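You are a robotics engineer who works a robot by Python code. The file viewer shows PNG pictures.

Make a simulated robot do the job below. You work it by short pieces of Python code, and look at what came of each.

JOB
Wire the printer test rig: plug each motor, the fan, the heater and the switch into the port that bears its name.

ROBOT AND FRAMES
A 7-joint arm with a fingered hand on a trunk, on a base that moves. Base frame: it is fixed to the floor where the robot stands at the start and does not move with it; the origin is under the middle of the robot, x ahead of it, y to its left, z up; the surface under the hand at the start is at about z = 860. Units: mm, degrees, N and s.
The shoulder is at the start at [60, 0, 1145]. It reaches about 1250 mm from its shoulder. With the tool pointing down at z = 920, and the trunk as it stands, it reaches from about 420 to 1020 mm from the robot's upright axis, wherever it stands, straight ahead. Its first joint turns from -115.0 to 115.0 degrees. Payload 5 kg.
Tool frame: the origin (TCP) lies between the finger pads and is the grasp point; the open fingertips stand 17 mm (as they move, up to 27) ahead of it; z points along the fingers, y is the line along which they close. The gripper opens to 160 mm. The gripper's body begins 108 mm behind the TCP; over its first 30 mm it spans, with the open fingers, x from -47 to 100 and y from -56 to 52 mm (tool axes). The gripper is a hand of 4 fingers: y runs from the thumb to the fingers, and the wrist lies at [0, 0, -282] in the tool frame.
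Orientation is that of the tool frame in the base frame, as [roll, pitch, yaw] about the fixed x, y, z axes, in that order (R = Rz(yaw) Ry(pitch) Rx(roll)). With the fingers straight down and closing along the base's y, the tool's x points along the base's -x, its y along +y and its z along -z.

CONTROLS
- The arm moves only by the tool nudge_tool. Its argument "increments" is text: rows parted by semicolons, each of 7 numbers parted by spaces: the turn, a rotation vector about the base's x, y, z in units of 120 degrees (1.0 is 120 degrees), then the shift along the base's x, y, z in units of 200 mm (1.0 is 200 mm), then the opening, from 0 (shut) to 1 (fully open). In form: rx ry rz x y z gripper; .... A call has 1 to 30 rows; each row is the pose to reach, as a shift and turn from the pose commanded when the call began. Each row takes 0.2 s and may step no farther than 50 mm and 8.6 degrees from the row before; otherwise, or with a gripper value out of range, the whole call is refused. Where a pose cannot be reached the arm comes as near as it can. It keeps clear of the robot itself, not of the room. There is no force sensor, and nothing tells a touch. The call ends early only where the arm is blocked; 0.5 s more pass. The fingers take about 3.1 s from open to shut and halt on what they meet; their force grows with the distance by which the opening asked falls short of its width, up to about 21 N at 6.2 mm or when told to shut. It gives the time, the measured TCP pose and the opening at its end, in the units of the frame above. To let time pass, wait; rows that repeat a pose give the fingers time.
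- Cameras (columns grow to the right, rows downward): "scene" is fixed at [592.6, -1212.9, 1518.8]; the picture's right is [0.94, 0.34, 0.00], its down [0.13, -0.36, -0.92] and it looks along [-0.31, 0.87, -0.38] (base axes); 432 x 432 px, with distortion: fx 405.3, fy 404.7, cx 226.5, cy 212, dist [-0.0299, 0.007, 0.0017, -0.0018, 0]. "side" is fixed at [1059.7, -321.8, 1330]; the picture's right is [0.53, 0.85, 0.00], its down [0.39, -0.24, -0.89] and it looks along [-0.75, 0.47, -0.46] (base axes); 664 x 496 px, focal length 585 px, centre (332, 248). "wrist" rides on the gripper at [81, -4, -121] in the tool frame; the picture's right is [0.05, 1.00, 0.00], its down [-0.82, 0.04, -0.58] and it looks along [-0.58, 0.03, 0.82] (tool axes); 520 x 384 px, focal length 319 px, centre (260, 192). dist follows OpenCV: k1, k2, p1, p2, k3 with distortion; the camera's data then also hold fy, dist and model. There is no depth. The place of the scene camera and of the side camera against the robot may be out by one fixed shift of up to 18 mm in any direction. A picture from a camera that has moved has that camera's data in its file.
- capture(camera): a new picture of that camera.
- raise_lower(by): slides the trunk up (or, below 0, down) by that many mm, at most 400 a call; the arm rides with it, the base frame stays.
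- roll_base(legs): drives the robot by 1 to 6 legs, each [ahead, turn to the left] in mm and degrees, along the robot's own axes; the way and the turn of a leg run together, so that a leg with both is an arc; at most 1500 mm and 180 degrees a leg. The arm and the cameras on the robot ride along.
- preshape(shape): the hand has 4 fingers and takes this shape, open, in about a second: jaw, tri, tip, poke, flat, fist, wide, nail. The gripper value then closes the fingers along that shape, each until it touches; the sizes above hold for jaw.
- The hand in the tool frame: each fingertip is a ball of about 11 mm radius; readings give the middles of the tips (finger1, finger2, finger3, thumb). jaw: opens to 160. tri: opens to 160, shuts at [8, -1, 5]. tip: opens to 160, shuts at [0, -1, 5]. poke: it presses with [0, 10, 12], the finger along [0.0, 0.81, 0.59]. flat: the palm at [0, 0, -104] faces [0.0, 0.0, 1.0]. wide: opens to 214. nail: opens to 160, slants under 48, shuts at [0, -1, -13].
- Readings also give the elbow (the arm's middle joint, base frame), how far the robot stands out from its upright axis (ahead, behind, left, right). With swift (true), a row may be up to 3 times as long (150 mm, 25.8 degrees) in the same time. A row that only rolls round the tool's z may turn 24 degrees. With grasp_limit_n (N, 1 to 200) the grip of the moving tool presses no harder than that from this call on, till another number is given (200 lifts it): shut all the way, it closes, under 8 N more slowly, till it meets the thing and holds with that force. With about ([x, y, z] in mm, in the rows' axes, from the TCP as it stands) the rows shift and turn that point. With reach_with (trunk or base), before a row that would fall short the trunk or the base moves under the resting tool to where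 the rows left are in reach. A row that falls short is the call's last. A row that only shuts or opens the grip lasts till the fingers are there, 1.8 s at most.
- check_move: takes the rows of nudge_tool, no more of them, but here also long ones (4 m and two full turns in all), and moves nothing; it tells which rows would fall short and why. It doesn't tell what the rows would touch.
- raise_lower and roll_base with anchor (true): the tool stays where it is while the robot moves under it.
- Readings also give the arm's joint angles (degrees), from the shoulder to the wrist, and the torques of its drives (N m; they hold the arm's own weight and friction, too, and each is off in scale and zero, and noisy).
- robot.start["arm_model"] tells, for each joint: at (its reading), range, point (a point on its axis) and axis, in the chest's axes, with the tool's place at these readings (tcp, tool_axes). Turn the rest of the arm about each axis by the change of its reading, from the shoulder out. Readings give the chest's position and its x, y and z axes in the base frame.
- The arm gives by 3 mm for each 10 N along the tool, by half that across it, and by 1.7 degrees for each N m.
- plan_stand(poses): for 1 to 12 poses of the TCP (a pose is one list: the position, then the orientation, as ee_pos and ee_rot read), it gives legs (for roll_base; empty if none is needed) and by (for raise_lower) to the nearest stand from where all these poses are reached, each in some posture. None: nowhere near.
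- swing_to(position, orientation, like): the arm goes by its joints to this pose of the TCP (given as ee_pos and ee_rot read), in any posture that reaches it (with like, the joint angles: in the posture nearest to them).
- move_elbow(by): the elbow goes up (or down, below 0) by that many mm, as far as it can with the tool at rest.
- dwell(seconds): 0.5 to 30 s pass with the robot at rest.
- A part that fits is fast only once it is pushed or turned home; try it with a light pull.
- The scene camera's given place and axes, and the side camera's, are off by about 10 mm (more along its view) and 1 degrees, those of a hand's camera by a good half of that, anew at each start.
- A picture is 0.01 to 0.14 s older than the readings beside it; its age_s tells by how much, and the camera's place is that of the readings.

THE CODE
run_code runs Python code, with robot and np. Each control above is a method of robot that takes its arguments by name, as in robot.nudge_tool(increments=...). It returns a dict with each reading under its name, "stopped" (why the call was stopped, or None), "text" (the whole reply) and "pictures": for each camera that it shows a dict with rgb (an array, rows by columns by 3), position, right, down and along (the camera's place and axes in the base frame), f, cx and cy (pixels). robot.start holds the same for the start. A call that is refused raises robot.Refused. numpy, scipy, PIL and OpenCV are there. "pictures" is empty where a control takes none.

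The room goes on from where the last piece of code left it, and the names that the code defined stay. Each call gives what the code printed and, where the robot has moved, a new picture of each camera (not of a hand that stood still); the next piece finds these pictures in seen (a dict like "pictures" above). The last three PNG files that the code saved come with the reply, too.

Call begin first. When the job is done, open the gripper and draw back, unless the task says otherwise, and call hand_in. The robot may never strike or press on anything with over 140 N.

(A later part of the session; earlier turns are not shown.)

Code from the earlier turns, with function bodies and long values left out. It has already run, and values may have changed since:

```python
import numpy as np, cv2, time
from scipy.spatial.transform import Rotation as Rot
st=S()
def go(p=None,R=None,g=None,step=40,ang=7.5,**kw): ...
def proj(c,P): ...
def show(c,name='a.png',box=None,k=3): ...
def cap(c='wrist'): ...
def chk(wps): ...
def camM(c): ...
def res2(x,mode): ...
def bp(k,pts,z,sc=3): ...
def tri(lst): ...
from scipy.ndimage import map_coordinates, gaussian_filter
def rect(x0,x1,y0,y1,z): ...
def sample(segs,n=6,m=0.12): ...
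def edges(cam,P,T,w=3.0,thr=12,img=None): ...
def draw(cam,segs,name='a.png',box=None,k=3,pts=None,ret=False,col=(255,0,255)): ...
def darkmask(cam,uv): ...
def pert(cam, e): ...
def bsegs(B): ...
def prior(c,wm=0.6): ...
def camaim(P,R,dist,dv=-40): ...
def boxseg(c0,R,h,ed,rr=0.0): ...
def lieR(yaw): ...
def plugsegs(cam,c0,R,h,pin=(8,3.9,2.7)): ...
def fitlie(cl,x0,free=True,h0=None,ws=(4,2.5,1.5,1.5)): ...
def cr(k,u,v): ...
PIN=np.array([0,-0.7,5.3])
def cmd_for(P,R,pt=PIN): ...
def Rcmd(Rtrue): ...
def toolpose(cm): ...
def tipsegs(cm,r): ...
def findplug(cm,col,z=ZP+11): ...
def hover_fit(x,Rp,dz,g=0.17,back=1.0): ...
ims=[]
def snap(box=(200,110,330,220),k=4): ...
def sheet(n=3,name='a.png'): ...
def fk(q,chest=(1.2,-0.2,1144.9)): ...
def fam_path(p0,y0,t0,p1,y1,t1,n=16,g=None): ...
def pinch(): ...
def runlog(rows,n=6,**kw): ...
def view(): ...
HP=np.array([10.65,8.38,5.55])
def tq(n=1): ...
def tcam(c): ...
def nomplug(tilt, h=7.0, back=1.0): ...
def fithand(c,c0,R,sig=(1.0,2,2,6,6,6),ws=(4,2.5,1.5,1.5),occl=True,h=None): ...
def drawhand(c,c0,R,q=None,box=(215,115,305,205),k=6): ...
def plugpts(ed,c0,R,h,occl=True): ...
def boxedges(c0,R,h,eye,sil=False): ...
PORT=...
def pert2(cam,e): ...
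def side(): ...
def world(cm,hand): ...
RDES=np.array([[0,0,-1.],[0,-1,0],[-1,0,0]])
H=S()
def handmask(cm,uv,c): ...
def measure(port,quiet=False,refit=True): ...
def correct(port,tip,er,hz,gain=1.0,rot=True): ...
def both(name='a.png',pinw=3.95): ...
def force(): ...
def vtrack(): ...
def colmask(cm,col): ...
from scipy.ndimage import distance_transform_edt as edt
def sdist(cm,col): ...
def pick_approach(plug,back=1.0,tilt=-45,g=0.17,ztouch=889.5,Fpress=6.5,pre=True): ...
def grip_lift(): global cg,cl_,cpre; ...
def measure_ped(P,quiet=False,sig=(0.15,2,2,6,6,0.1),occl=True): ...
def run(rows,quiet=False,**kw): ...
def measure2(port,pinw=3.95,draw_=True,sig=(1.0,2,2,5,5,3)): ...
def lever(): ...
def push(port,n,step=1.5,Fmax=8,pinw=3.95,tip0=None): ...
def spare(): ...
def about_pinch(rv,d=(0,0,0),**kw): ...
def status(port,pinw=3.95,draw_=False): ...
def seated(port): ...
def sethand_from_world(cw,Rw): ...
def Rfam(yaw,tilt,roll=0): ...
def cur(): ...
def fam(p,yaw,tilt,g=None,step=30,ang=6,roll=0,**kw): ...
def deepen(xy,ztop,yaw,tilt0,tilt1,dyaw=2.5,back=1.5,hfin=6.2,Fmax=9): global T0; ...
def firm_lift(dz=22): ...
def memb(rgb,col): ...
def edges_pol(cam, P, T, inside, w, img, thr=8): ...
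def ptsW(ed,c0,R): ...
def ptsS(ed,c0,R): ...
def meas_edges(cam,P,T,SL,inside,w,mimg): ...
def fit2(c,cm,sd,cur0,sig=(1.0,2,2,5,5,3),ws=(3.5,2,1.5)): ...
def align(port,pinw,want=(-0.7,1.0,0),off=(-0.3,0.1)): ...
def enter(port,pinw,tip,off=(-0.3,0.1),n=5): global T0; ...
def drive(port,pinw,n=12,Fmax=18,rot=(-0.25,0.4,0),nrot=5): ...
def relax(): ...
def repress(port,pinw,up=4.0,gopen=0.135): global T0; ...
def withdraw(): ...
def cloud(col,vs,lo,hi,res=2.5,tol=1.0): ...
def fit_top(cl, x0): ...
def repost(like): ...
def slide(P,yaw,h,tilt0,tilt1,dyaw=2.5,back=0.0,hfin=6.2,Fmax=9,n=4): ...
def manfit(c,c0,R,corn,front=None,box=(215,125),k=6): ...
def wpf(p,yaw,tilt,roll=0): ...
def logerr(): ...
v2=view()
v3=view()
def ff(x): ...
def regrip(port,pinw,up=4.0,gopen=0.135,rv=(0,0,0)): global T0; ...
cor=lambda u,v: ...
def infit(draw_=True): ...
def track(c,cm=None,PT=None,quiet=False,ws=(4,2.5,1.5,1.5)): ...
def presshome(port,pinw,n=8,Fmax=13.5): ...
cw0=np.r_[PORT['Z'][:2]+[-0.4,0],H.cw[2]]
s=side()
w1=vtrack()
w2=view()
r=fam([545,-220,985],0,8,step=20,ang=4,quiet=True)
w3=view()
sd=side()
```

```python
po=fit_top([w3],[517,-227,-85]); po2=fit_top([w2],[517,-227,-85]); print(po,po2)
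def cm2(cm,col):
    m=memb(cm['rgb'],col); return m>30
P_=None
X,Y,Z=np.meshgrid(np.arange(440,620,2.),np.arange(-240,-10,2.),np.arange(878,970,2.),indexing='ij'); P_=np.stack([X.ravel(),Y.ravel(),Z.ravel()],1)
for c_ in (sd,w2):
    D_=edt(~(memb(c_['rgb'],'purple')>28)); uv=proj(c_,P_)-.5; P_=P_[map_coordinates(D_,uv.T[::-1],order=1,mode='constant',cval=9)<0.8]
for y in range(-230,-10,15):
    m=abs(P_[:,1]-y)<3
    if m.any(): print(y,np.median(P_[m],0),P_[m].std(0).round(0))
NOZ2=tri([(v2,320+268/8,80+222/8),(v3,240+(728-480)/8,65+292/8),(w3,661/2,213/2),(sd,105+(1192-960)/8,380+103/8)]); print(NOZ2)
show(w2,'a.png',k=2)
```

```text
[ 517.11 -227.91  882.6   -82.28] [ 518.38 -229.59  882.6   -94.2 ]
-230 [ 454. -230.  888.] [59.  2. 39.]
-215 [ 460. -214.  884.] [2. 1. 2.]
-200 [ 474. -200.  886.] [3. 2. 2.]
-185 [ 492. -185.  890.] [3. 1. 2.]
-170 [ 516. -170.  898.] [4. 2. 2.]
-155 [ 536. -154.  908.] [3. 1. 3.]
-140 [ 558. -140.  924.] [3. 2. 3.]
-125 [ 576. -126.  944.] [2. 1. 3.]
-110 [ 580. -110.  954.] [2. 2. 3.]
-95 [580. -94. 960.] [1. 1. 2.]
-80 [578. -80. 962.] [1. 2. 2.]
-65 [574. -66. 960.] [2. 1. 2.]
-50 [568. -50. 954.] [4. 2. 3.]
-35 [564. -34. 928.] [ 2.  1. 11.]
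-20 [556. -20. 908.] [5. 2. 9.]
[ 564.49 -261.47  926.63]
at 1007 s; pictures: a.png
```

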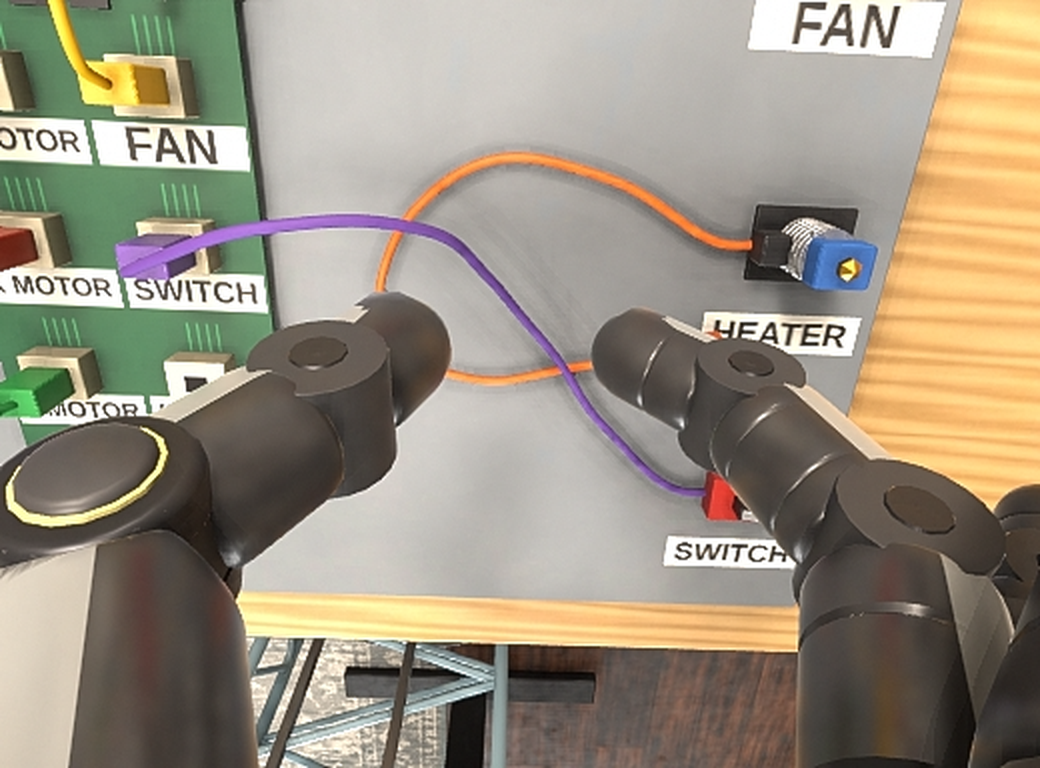

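```python
ims.clear(); H.col='orange'
path=[([540,-225,1000],10,-15),([525,-228,1000],50,-28),([517,-228,990],97.7,-41)]
chk([wpf(*p) for p in path]+[wpf([517,-228,889],97.7,-41),wpf([540,-245,950],85,-41),wpf([564,-261,932],70,-49)])
for p in path:
    r=fam(*p,step=20,ang=5,g=0.15,quiet=True); print(r['joint angles'])
t,yaw=pick_approach(po,tilt=-41,Fpress=3.5,back=2.5,g=0.15,ztouch=888.5); print(st.last['joint angles'])
snap(box=(200,100,330,210)); sheet(2)
s=side(); show(s,'c.png',box=(90,260,420,450),k=4)
```

```text
every row is in reach
fingertips at the last pose, as now bent (base frame): [[694.0, -272.0, 923.0], [589.0, -272.0, 932.0], [681.0, -309.0, 968.0], [538.0, -252.0, 934.0]]
[18.3, 56.8, -3.7, 109.5, -9.6, 26.9, 68.1]
[2.7, 59.3, -12.2, 111.9, -30.2, 27.1, 58.6]
[-42.7, 84.4, -47.7, 126.4, -46.3, -13.6, 64.6]
plug rel pinch (a,w,z) -0.14745900803332118 -0.2897194173571961 -17.618406164035378 yaw -0.17041404867948984 ee-cmd [ 1.4  -0.71 -0.2 ]
   2.5 [ 0.02 -0.11  0.02] F 0.6 896.6
   1.5 [ 0.03 -0.1  -0.01] F 0.5 896.7
   0.5 [ 0.04 -0.03 -0.08] F 0.2 894.3
   -0.5 [-0.1  -0.26 -0.01] F 1.4 893.9
   -1.5 [ 0.16 -0.75  0.05] F 4.0 894.0
[-42.0, 94.2, -42.8, 117.9, -39.6, -12.2, 65.9]
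at 1026 s; pictures: scene, wrist, side, a.png, c.png
```

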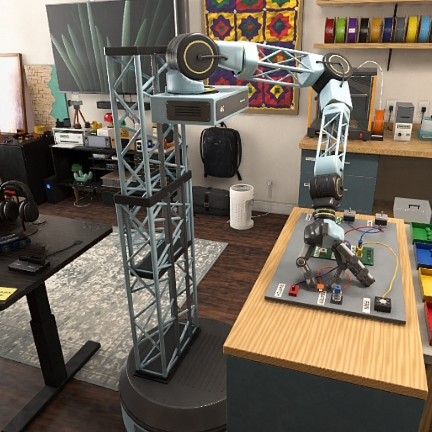

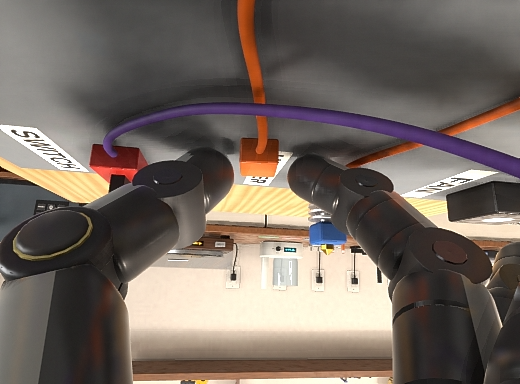

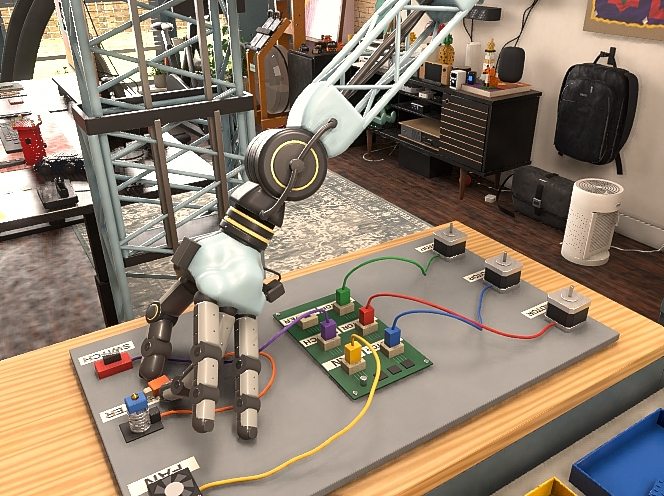

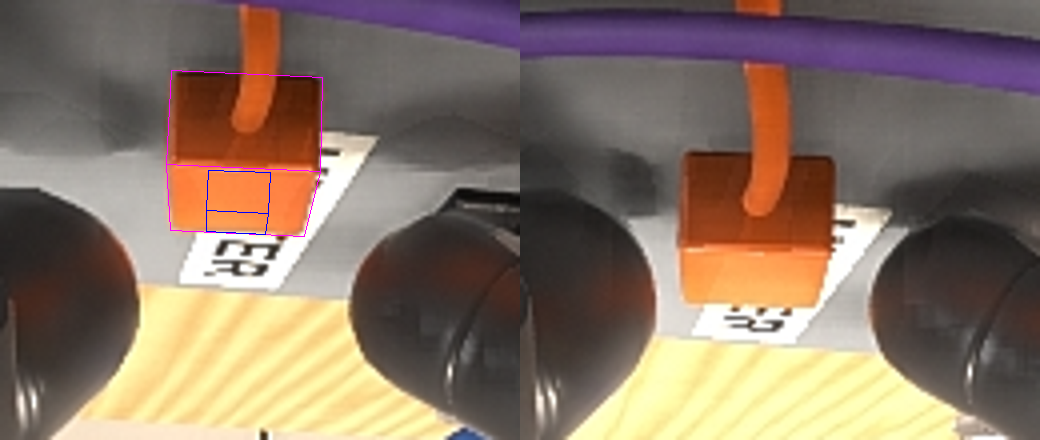

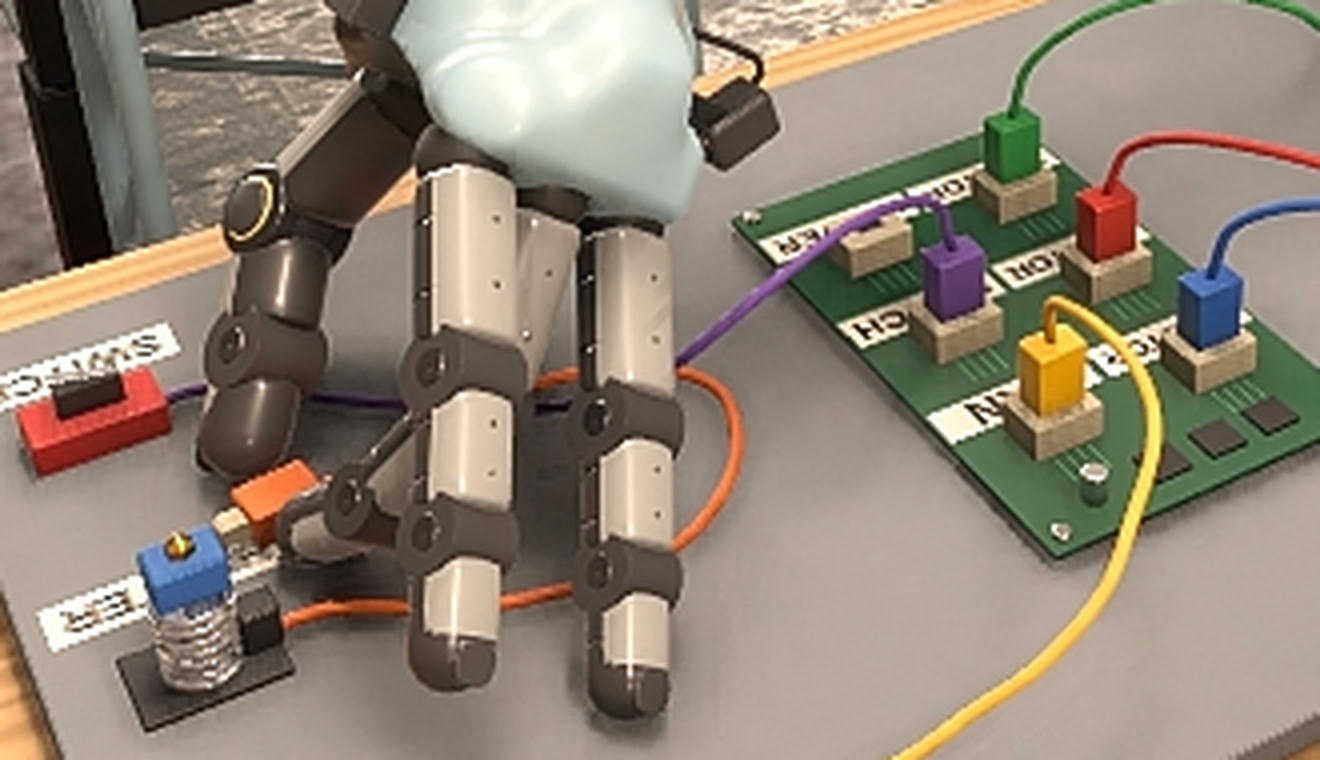

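```python
ims.clear(); p0,y0,t0,_=cur(); a=lieR(po[3])[:,0]; w=lieR(po[3])[:,1]
fam(p0+[0,0,4],y0,t0,quiet=True); fam(p0-2*a-0.8*w+[0,0,4],y0,t0,quiet=True); T0=tq(2)
for dz in (1.5,0.6,-0.3,-1.2):
    fam(p0-2*a-0.8*w+[0,0,dz],y0,t0,quiet=True); F=abs((tq(2)-T0)[5])/lever(); print(dz,F)
    if F>3.8: break
grip_lift()
p0,y0,t0,_=cur(); print(p0)
fam(p0+[0,-4,20],y0,t0,step=4,quiet=True); c=snap(); print(st.last['finger_gap']); sheet(2)
s=side(); show(s,'c.png',box=(90,260,420,450),k=4)
```

```text
1.5 1.597114043299859
0.6 4.072640810414641
10.5 [[29.8, 110.1, -4.4], [0.1, 16.2, 7.4], [-30.2, 108.6, -2.7], [0.1, -19.2, 3.6]]
[ 515.43 -223.6   897.6 ]
10.5
at 1037 s; pictures: scene, wrist, side, a.png, c.png
```

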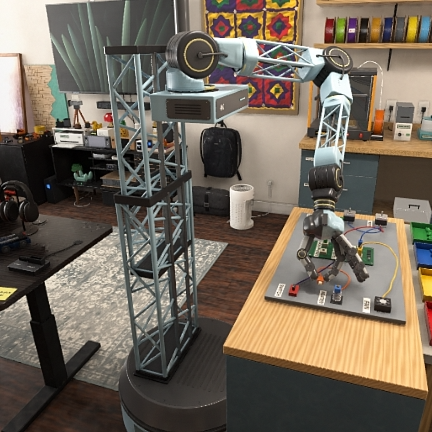

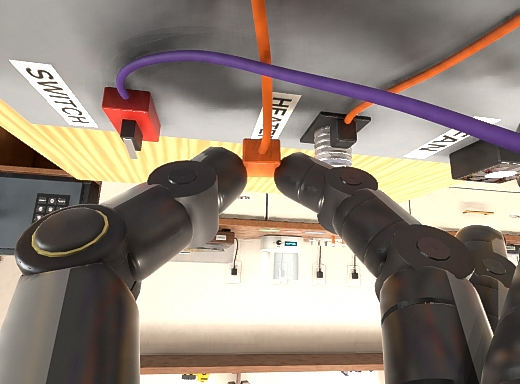

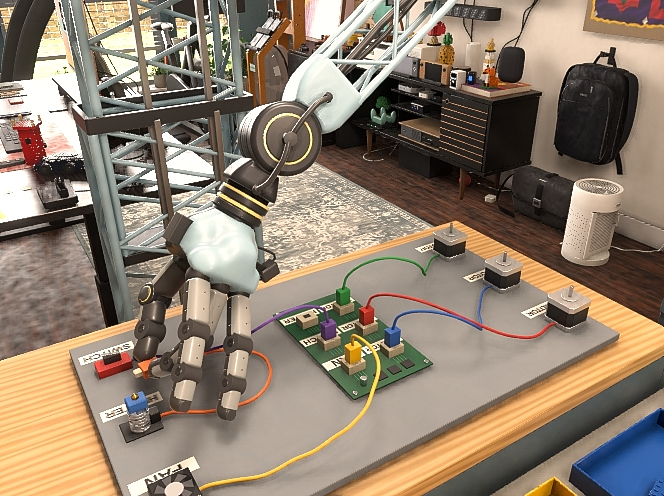

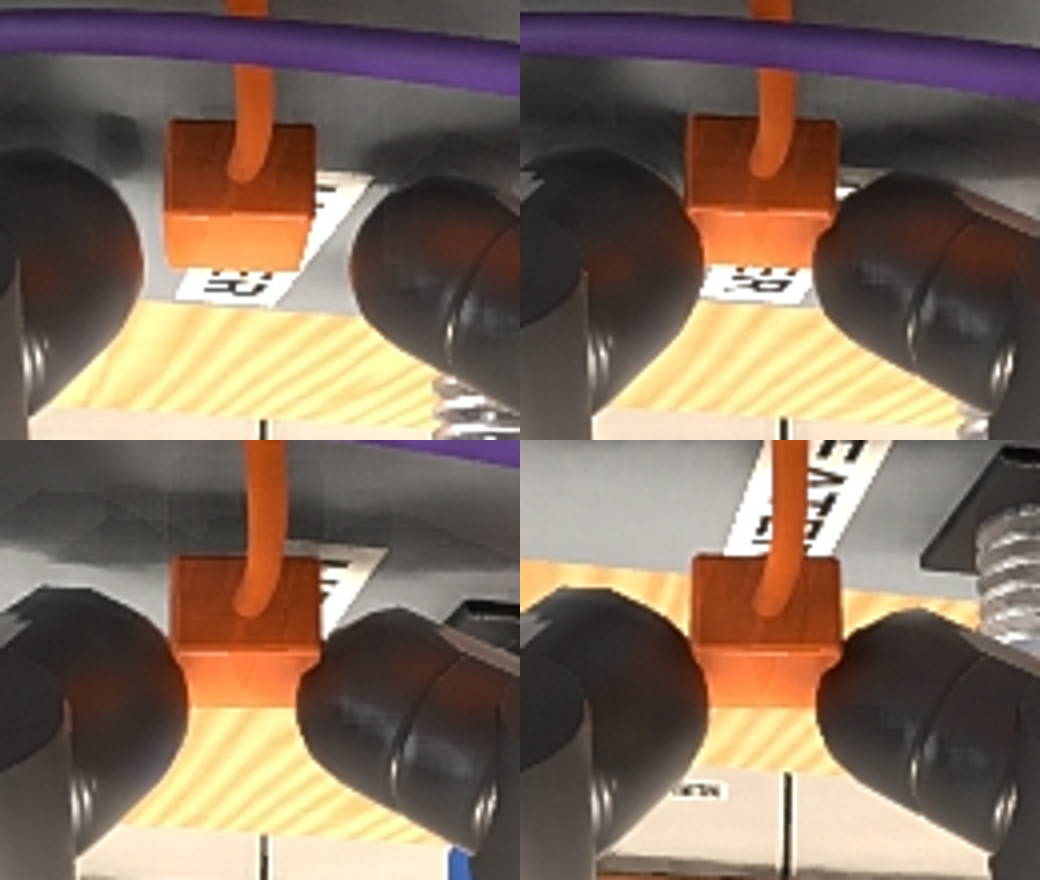

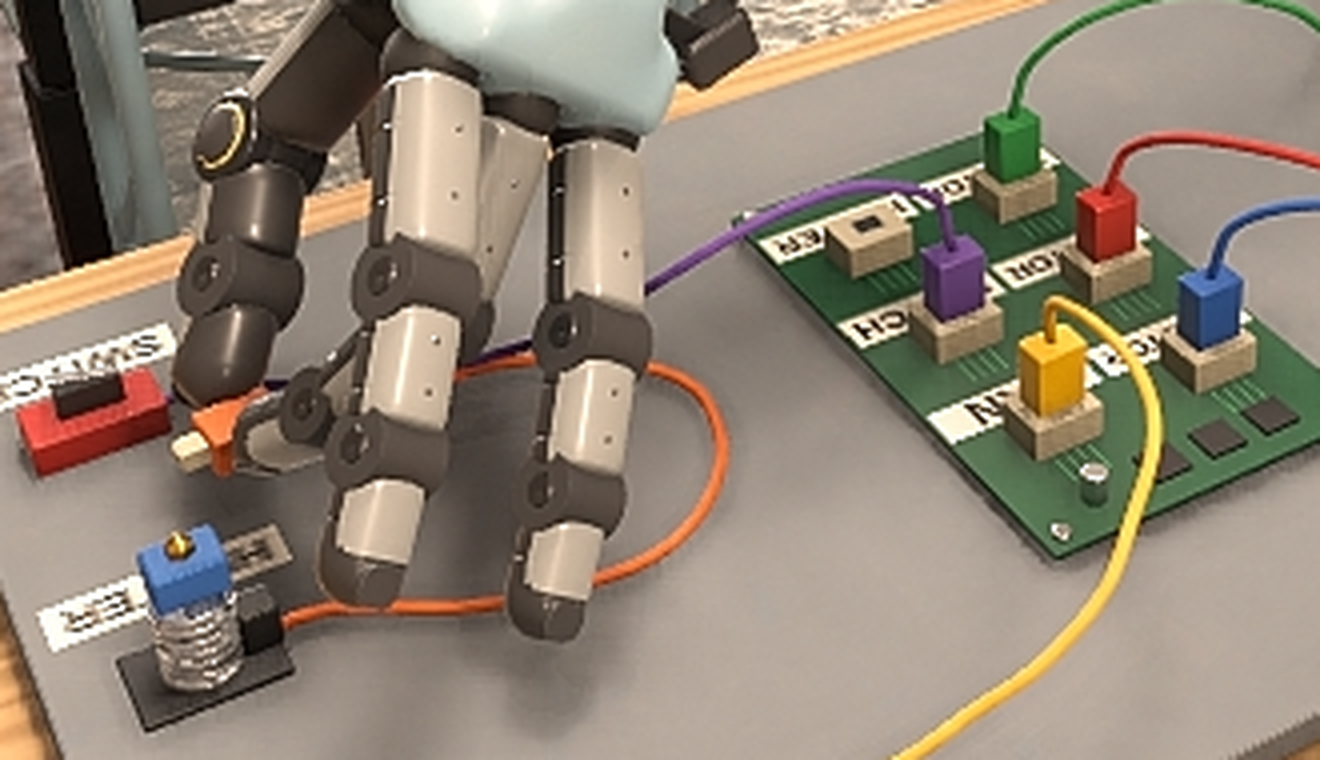

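```python
ims.clear(); NOZ=NOZ2.copy()
r=fam([516,-236,938],95,-41,step=4,quiet=True); snap()
r=fam([530,-255,950],86,-41,step=4,ang=2,quiet=True); snap(); print(r['finger_gap'])
r=fam([563.5,-261,951],72,-41,step=5,ang=2.5,quiet=True); print(r['finger_gap'],r['joint angles'])
cm=view(); ims.append(draw(cm,[(NOZ,NOZ-[0,0,6])],box=(200,80,330,190),k=4,ret=True)); sheet(3); cA=cm
p_,R_=toolpose(cm); print(p_+R_@PIN-pinch())
s=side(); draw(s,[(NOZ,NOZ-[0,0,6])],name='c.png',box=(60,260,390,450),k=4)
```

```text
10.5
10.6 [-12.2, 72.0, -23.8, 106.2, -41.1, 23.8, 59.8]
[-0.09 -0.82  0.95]
at 1043 s; pictures: scene, wrist, side, a.png, c.png
```

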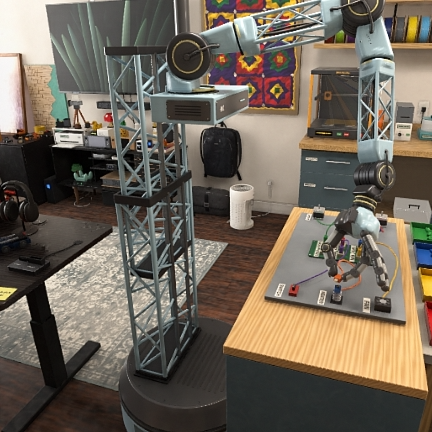

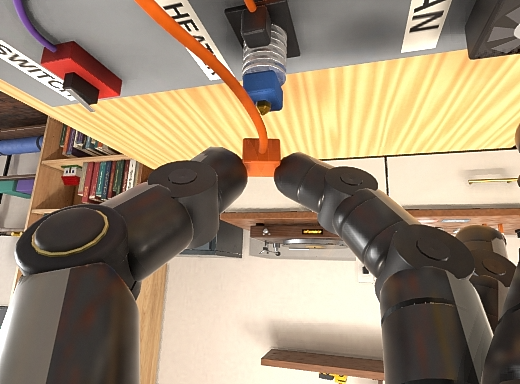

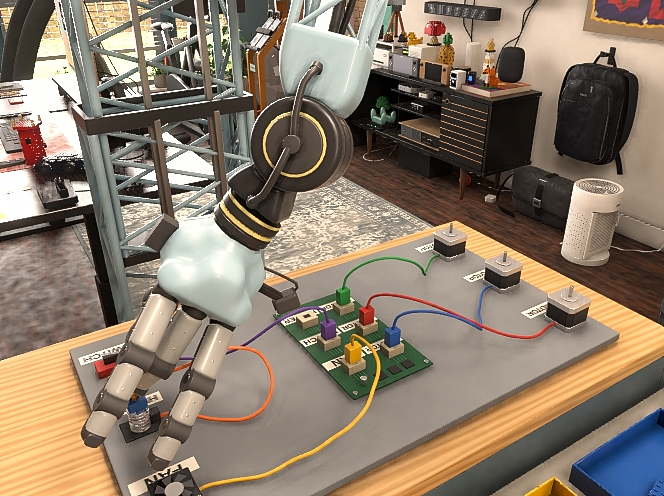

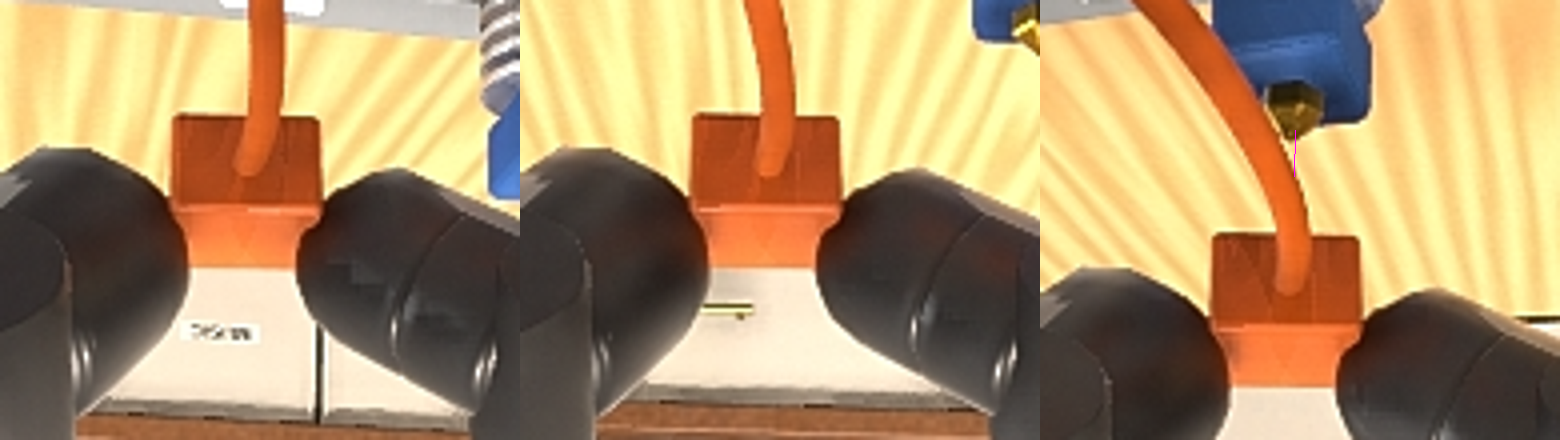

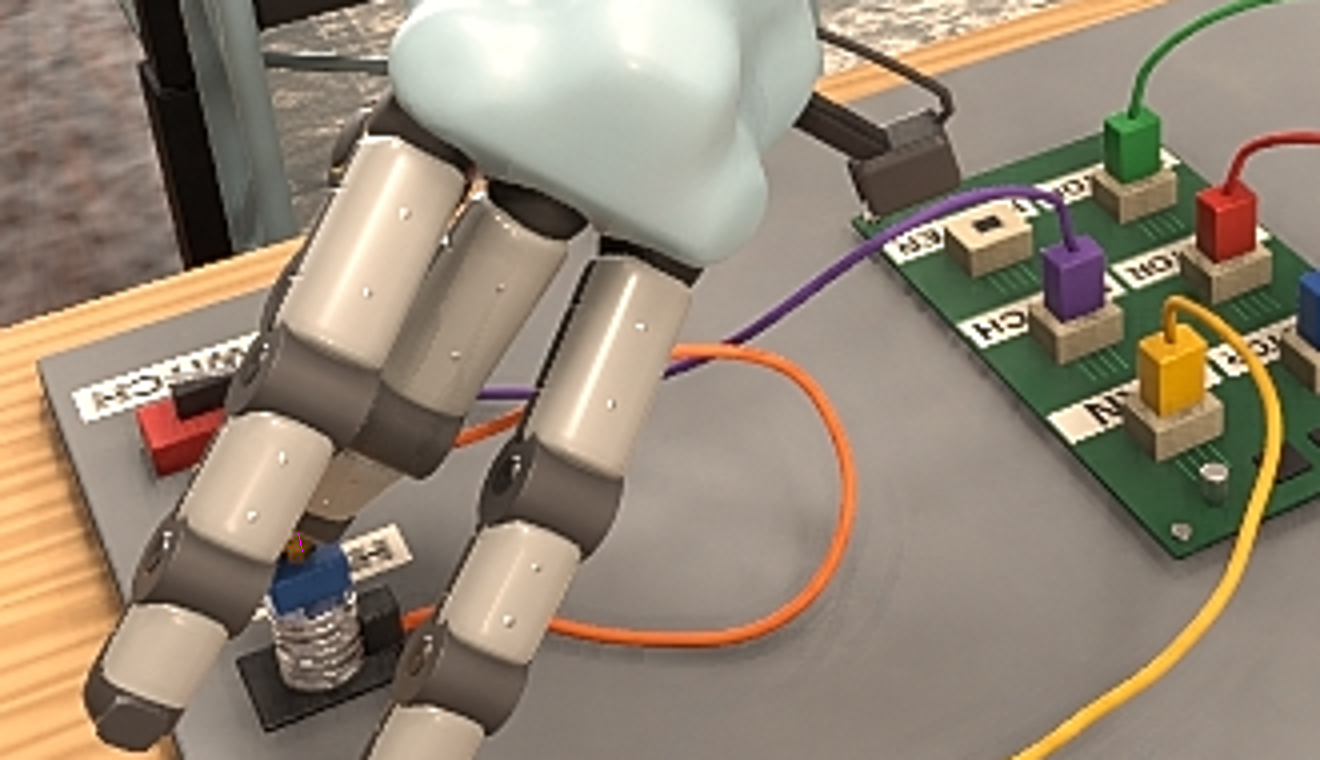

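```python
obs=[(v2,320+268/8,80+222/8),(v3,240+(728-480)/8,65+292/8),(w3,661/2,213/2),(w2,850/2,269/2),(cA,263.5,114.75)]
N1=tri(obs); print(N1,[(proj(c_,N1[None])[0]-[u,v]).round(1) for c_,u,v in obs])
c=cap(); c0,Rh=nomplug(-41,h=7.5,back=1.5)
c0n,Rhn,x,q=fithand(c,c0,Rh,sig=(1.5,1.5,1.5,3,3,2)); H.cur=(c0n,Rhn); print(Rhn.T@(PIN-c0n),Rot.from_matrix(Rh.T@Rhn).as_rotvec(degrees=True)); ims.clear(); drawhand(c,c0n,Rhn,q); sheet(1)
```

```text
[ 564.07 -262.18  921.03] [array([-0.1, -0.8]), array([ 1. , -0.2]), array([-1.6, -0.1]), array([1.1, 1.1]), array([-0.1, -0.6])]
[-3.3  -0.56  9.68] [-1.81 -2.7  -0.23]
at 1043 s; pictures: a.png
```

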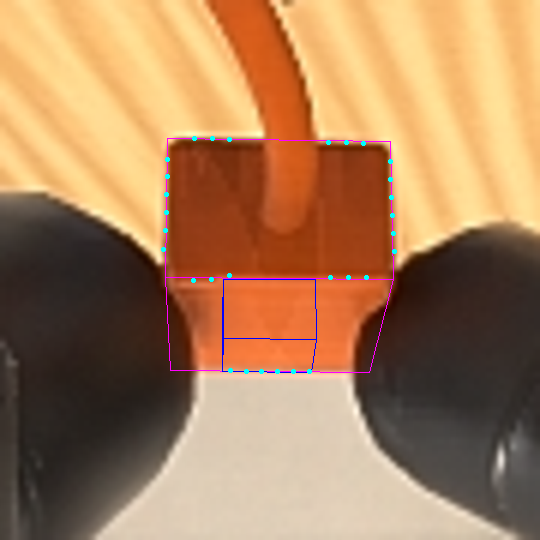

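```python
ims.clear(); bx=(200,100,330,210); yaw=70
a=np.array([-np.cos(np.radians(yaw)),-np.sin(np.radians(yaw)),0])
P=np.array([564.1,-261.8,920.5])+0.5*a
fam(P+[0,0,24],yaw,-41,step=4,quiet=True); fam(P+[0,0,19],yaw,-41,step=4,quiet=True); T0=tq(3); snap(box=bx)
for h in np.arange(17,10.9,-1.0):
    r=fam(P+[0,0,h],yaw,-41,quiet=True); d=tq(2)-T0; F=abs(d[5])/lever(); print('h',h,'F %.1f'%F,d[3:],r['finger_gap'])
    if F>1.6: break
snap(box=bx); sheet(2); rv=infit(False)
```

```text
h 17.0 F 0.2 [ 0.05 -0.03 -0.04  0.08] 10.6
h 16.0 F 1.2 [ 0.56  0.03 -0.23  0.06] 10.8
h 15.0 F 4.2 [ 0.44  0.34 -0.78  0.11] 9.2
pinch in plug [-3.53 -0.67  9.24] rot [-0.87 -8.28 -0.04] gap 9.2
at 1051 s; pictures: scene, wrist, side, a.png
```

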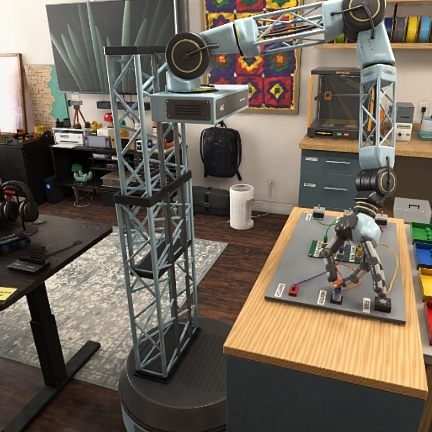

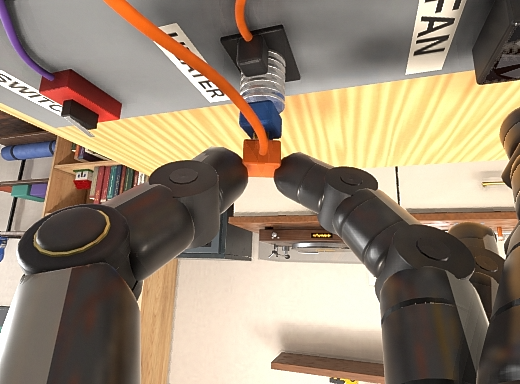

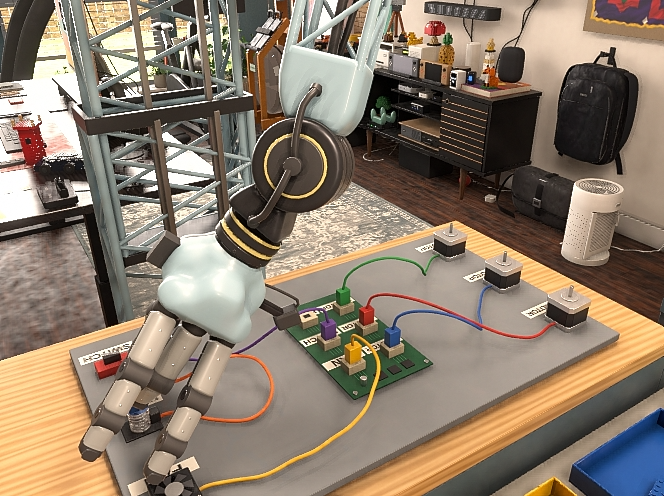

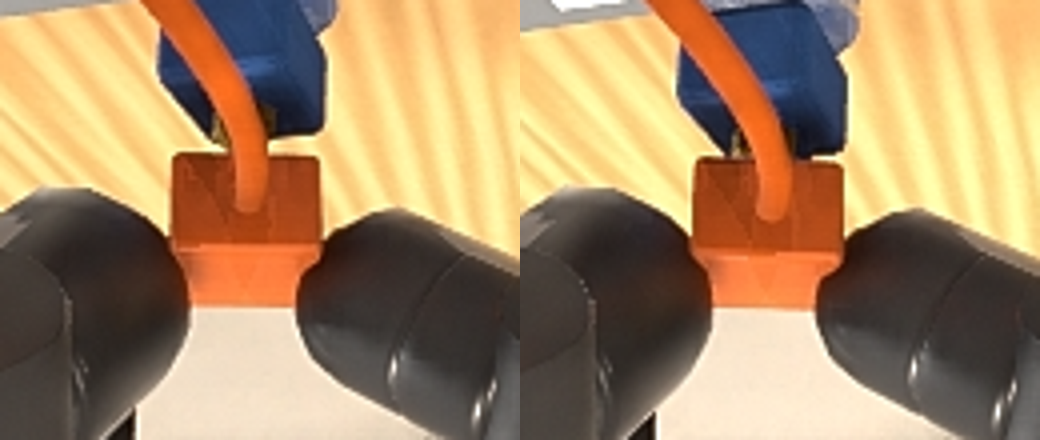

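```python
ims.clear()
go(g=0.0,grasp_limit_n=1,quiet=True); robot.dwell(seconds=0.5); rv=infit()
h=15.0; fw=0.0; tl=-41
for k in range(12):
    hp=(H.cur[1].T@(PIN-H.cur[0]))[2]
    if hp<0.7 or h<4.5: break
    wp_=rv[1]+(-tl-48)*-1   # world pitch, nose-down positive
    fw+=np.clip(-np.radians(wp_)*(hp+5.5)*0.5,-0.7,0.7)
    h-=min(1.3,max(0.6,hp-0.2)); tl=max(-47,tl-0.9)
    r=fam(P+fw*a+[0,0,h],yaw,tl,ang=1.5,quiet=True); d=tq(1)-T0; F=abs(d[5])/lever()
    print('h %.1f fw %.1f tl %.1f wp %.1f F %.1f'%(h,fw,tl,wp_,F),end=' ')
    c=cap(); best=None
    for dz in (0,1.2,2.4):
        cc,RR,x,q=fithand(c,H.cur[0]+H.cur[1][:,2]*dz,H.cur[1],ws=(3,2,1.5,1.5),sig=(0.6,0.7,1.5,2,6,1))
        cmh=tcam(c); ed=boxedges(cc,RR,HP,cmh['position']); P_,T_=plugpts(ed,cc,RR,HP,True); q2,n2,ok2=edges(cmh,P_,T_,1.5,thr=15); sc=(ok2&(abs(((proj(cmh,P_)-q2)*n2).sum(1))<0.6)).sum()
        if best is None or sc>best[0]: best=(sc,cc,RR,q)
    H.cur=best[1:3]; drawhand(c,*H.cur,best[3],box=(215,125,305,215),k=4)
    rv=Rot.from_matrix(nomplug(-48)[1].T@H.cur[1]).as_rotvec(degrees=True); print(H.cur[1].T@(PIN-H.cur[0]),rv,best[0],st.last['finger_gap'])
    if F>8 or abs(rv[1])>20: break
sheet(4)
```

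```text
pinch in plug [-3.63 -1.18  9.08] rot [-2.   -8.34  0.25] gap 9.9
h 13.7 fw 0.2 tl -41.9 wp -1.3 F 0.2 [-3.84 -1.59  7.35] [-11.77  -8.     1.54] 30 10.9
h 12.4 fw 0.4 tl -42.8 wp -1.9 F 0.5 [-6.71 -1.9   7.13] [-15.79  -6.79   1.01] 25 10.8
h 11.1 fw 0.6 tl -43.7 wp -1.6 F 0.3 [-6.34 -1.63  5.66] [-11.2   -9.57   1.49] 21 10.0
h 9.8 fw 1.1 tl -44.6 wp -5.3 F 0.8 [-6.5  -0.81  4.77] [-3.36 -6.26  1.74] 26 9.6
h 8.5 fw 1.3 tl -45.5 wp -2.9 F 0.1 [-6.6  -0.34  2.58] [-5.18 -2.88  1.71] 25 9.5
h 7.2 fw 1.4 tl -46.4 wp -0.4 F 0.3 [-6.61 -0.11  1.04] [-2.97 -5.94  2.1 ] 20 8.8
h 6.4 fw 1.6 tl -47.0 wp -4.3 F 0.3 [-6.32  0.08 -0.33] [-2.1  -2.56  2.19] 20 8.8
at 1061 s; pictures: scene, wrist, side, a.png
```

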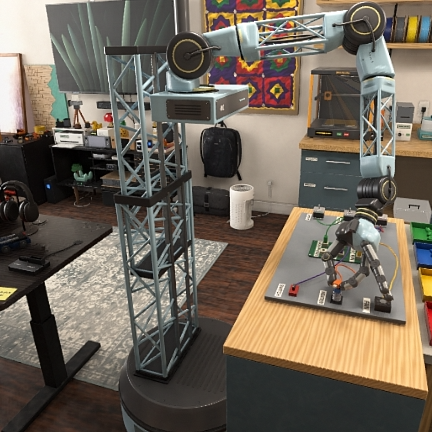

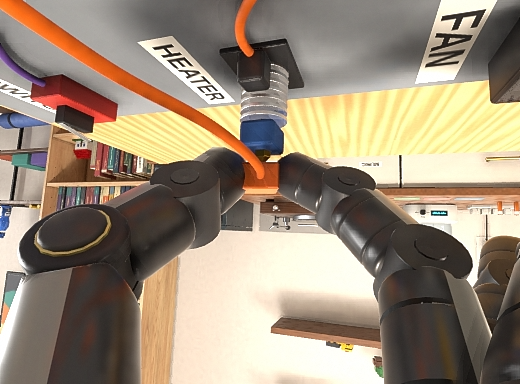

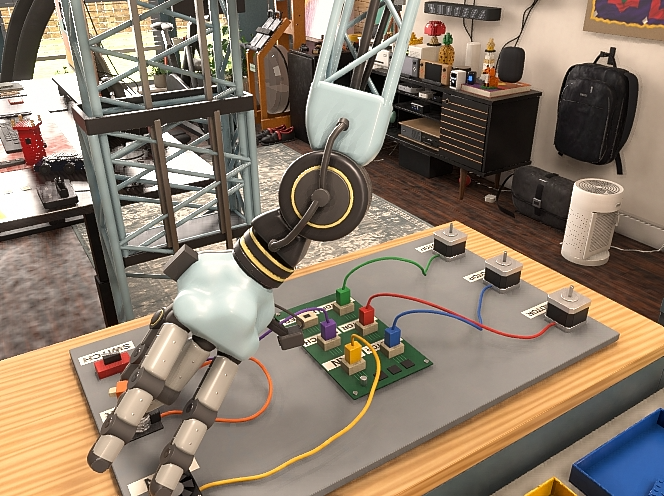

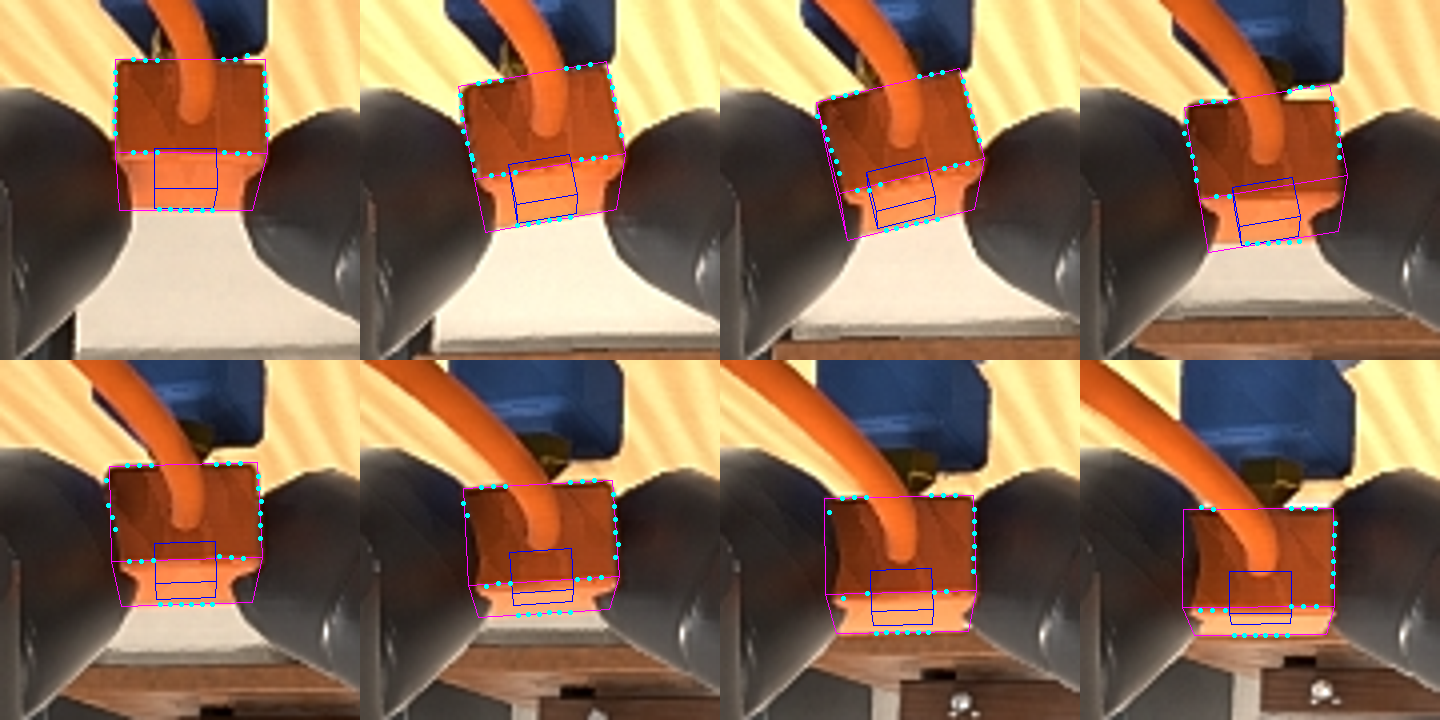

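```python
ims.clear()
go(st.p+[0,0,3],step=2,quiet=True)
c=firm_lift(dz=28); sheet(2); show(c,'b.png',box=(215,125,305,215),k=10)
s=side(); show(s,'c.png',box=(60,260,390,470),k=4)
```

```text
9.7 [[30.2, 99.5, 2.2], [-0.4, 14.5, 6.8], [-30.4, 97.7, 2.2], [-0.2, -17.2, 4.3]]
at 1067 s; pictures: scene, wrist, side, a.png, b.png, c.png
```

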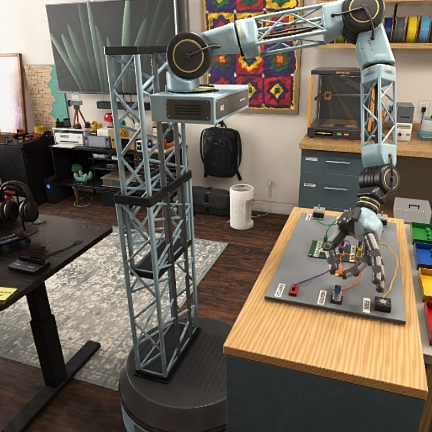

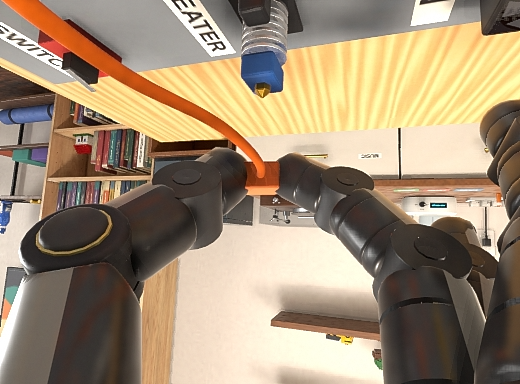

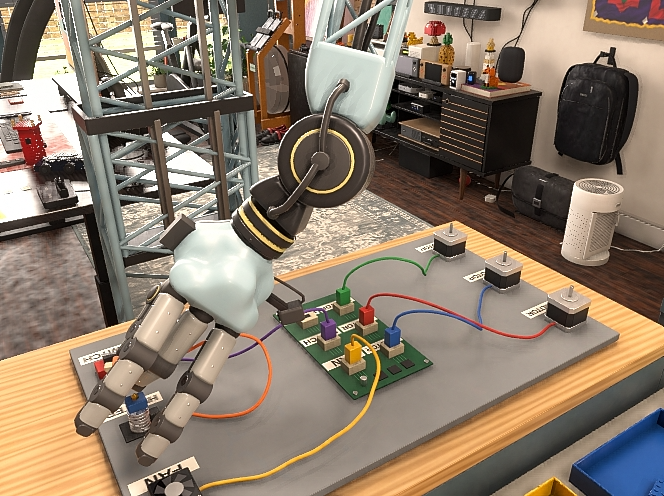

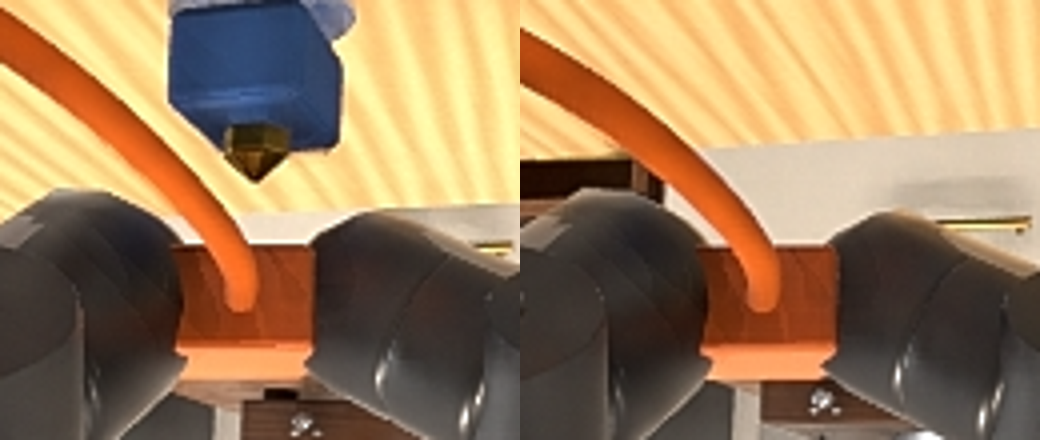

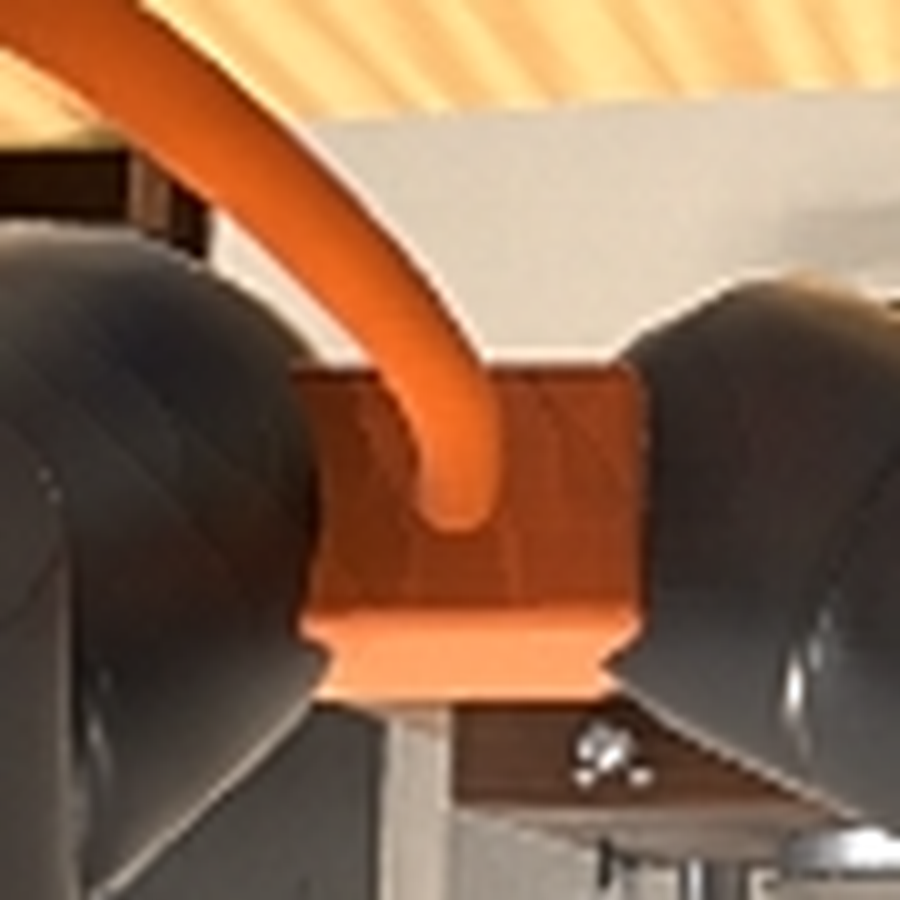

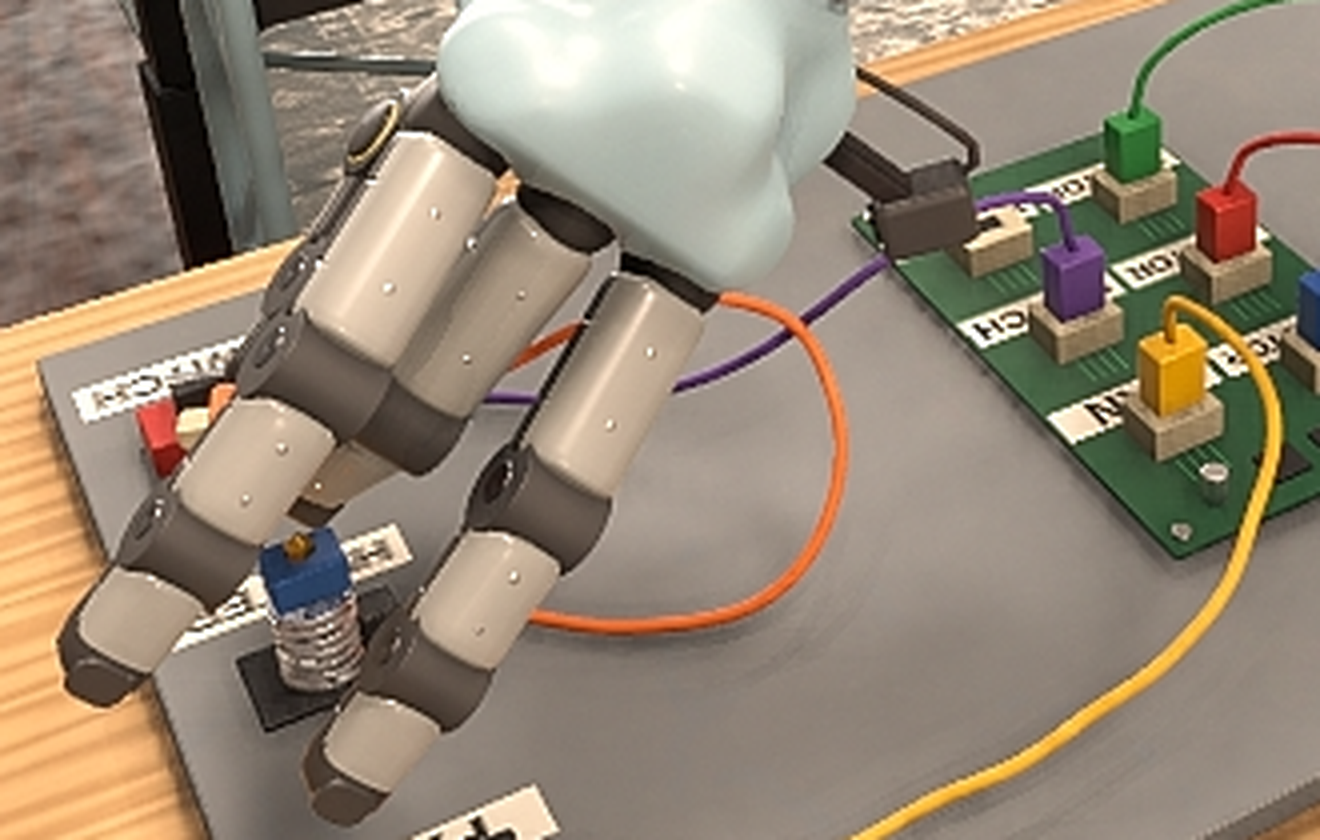

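```python
ims.clear(); H.col='orange'; c=cap()
cc,RR,x,q=fithand(c,*H.cur,ws=(2,1.5,1.5),sig=(0.6,0.7,1.0,2,3,1)); H.ref=H.cur=(cc,RR); print(RR.T@(PIN-cc),Rot.from_matrix(nomplug(-48)[1].T@RR).as_rotvec(degrees=True))
go(g=0.03,grasp_limit_n=8,quiet=True)
path=[([555,-245,990],55,-38),([535,-195,1010],30,-18),([515,-140,1012],10,2),([502,-85,997],2,20)]
chk([wpf(*p) for p in path]+[wpf([498,-40,965],0,36),wpf([500,-22,945],0,45),wpf([500,-22,908],0,50,3)])
for p in path:
    r=fam(*p,step=10,ang=3.5,quiet=True); print(r['joint angles'],r['finger_gap']); snap(box=(160,60,380,240),k=2.0)
    if r['finger_gap']<4: break
sheet(4); s=side(); show(s,'c.png',box=(60,180,440,450),k=3.5)
```

```text
[-5.92 -0.41 -0.3 ] [-2.31 -4.93  2.27]
every row is in reach
fingertips at the last pose, as now bent (base frame): [[516.0, -123.0, 940.0], [500.0, -38.0, 909.0], [477.0, -127.0, 894.0], [499.0, -7.0, 909.0]]
[-3.9, 65.6, -16.7, 104.1, -30.8, 35.0, 57.7] 8.9
[10.3, 55.6, -6.3, 112.8, -16.5, 25.5, 61.4] 8.9
[19.8, 50.9, 1.7, 127.7, -6.0, -0.4, 67.1] 8.0
[21.3, 55.7, 6.4, 139.8, -3.0, -34.1, 72.0] 8.0
at 1075 s; pictures: scene, wrist, side, a.png, c.png
```

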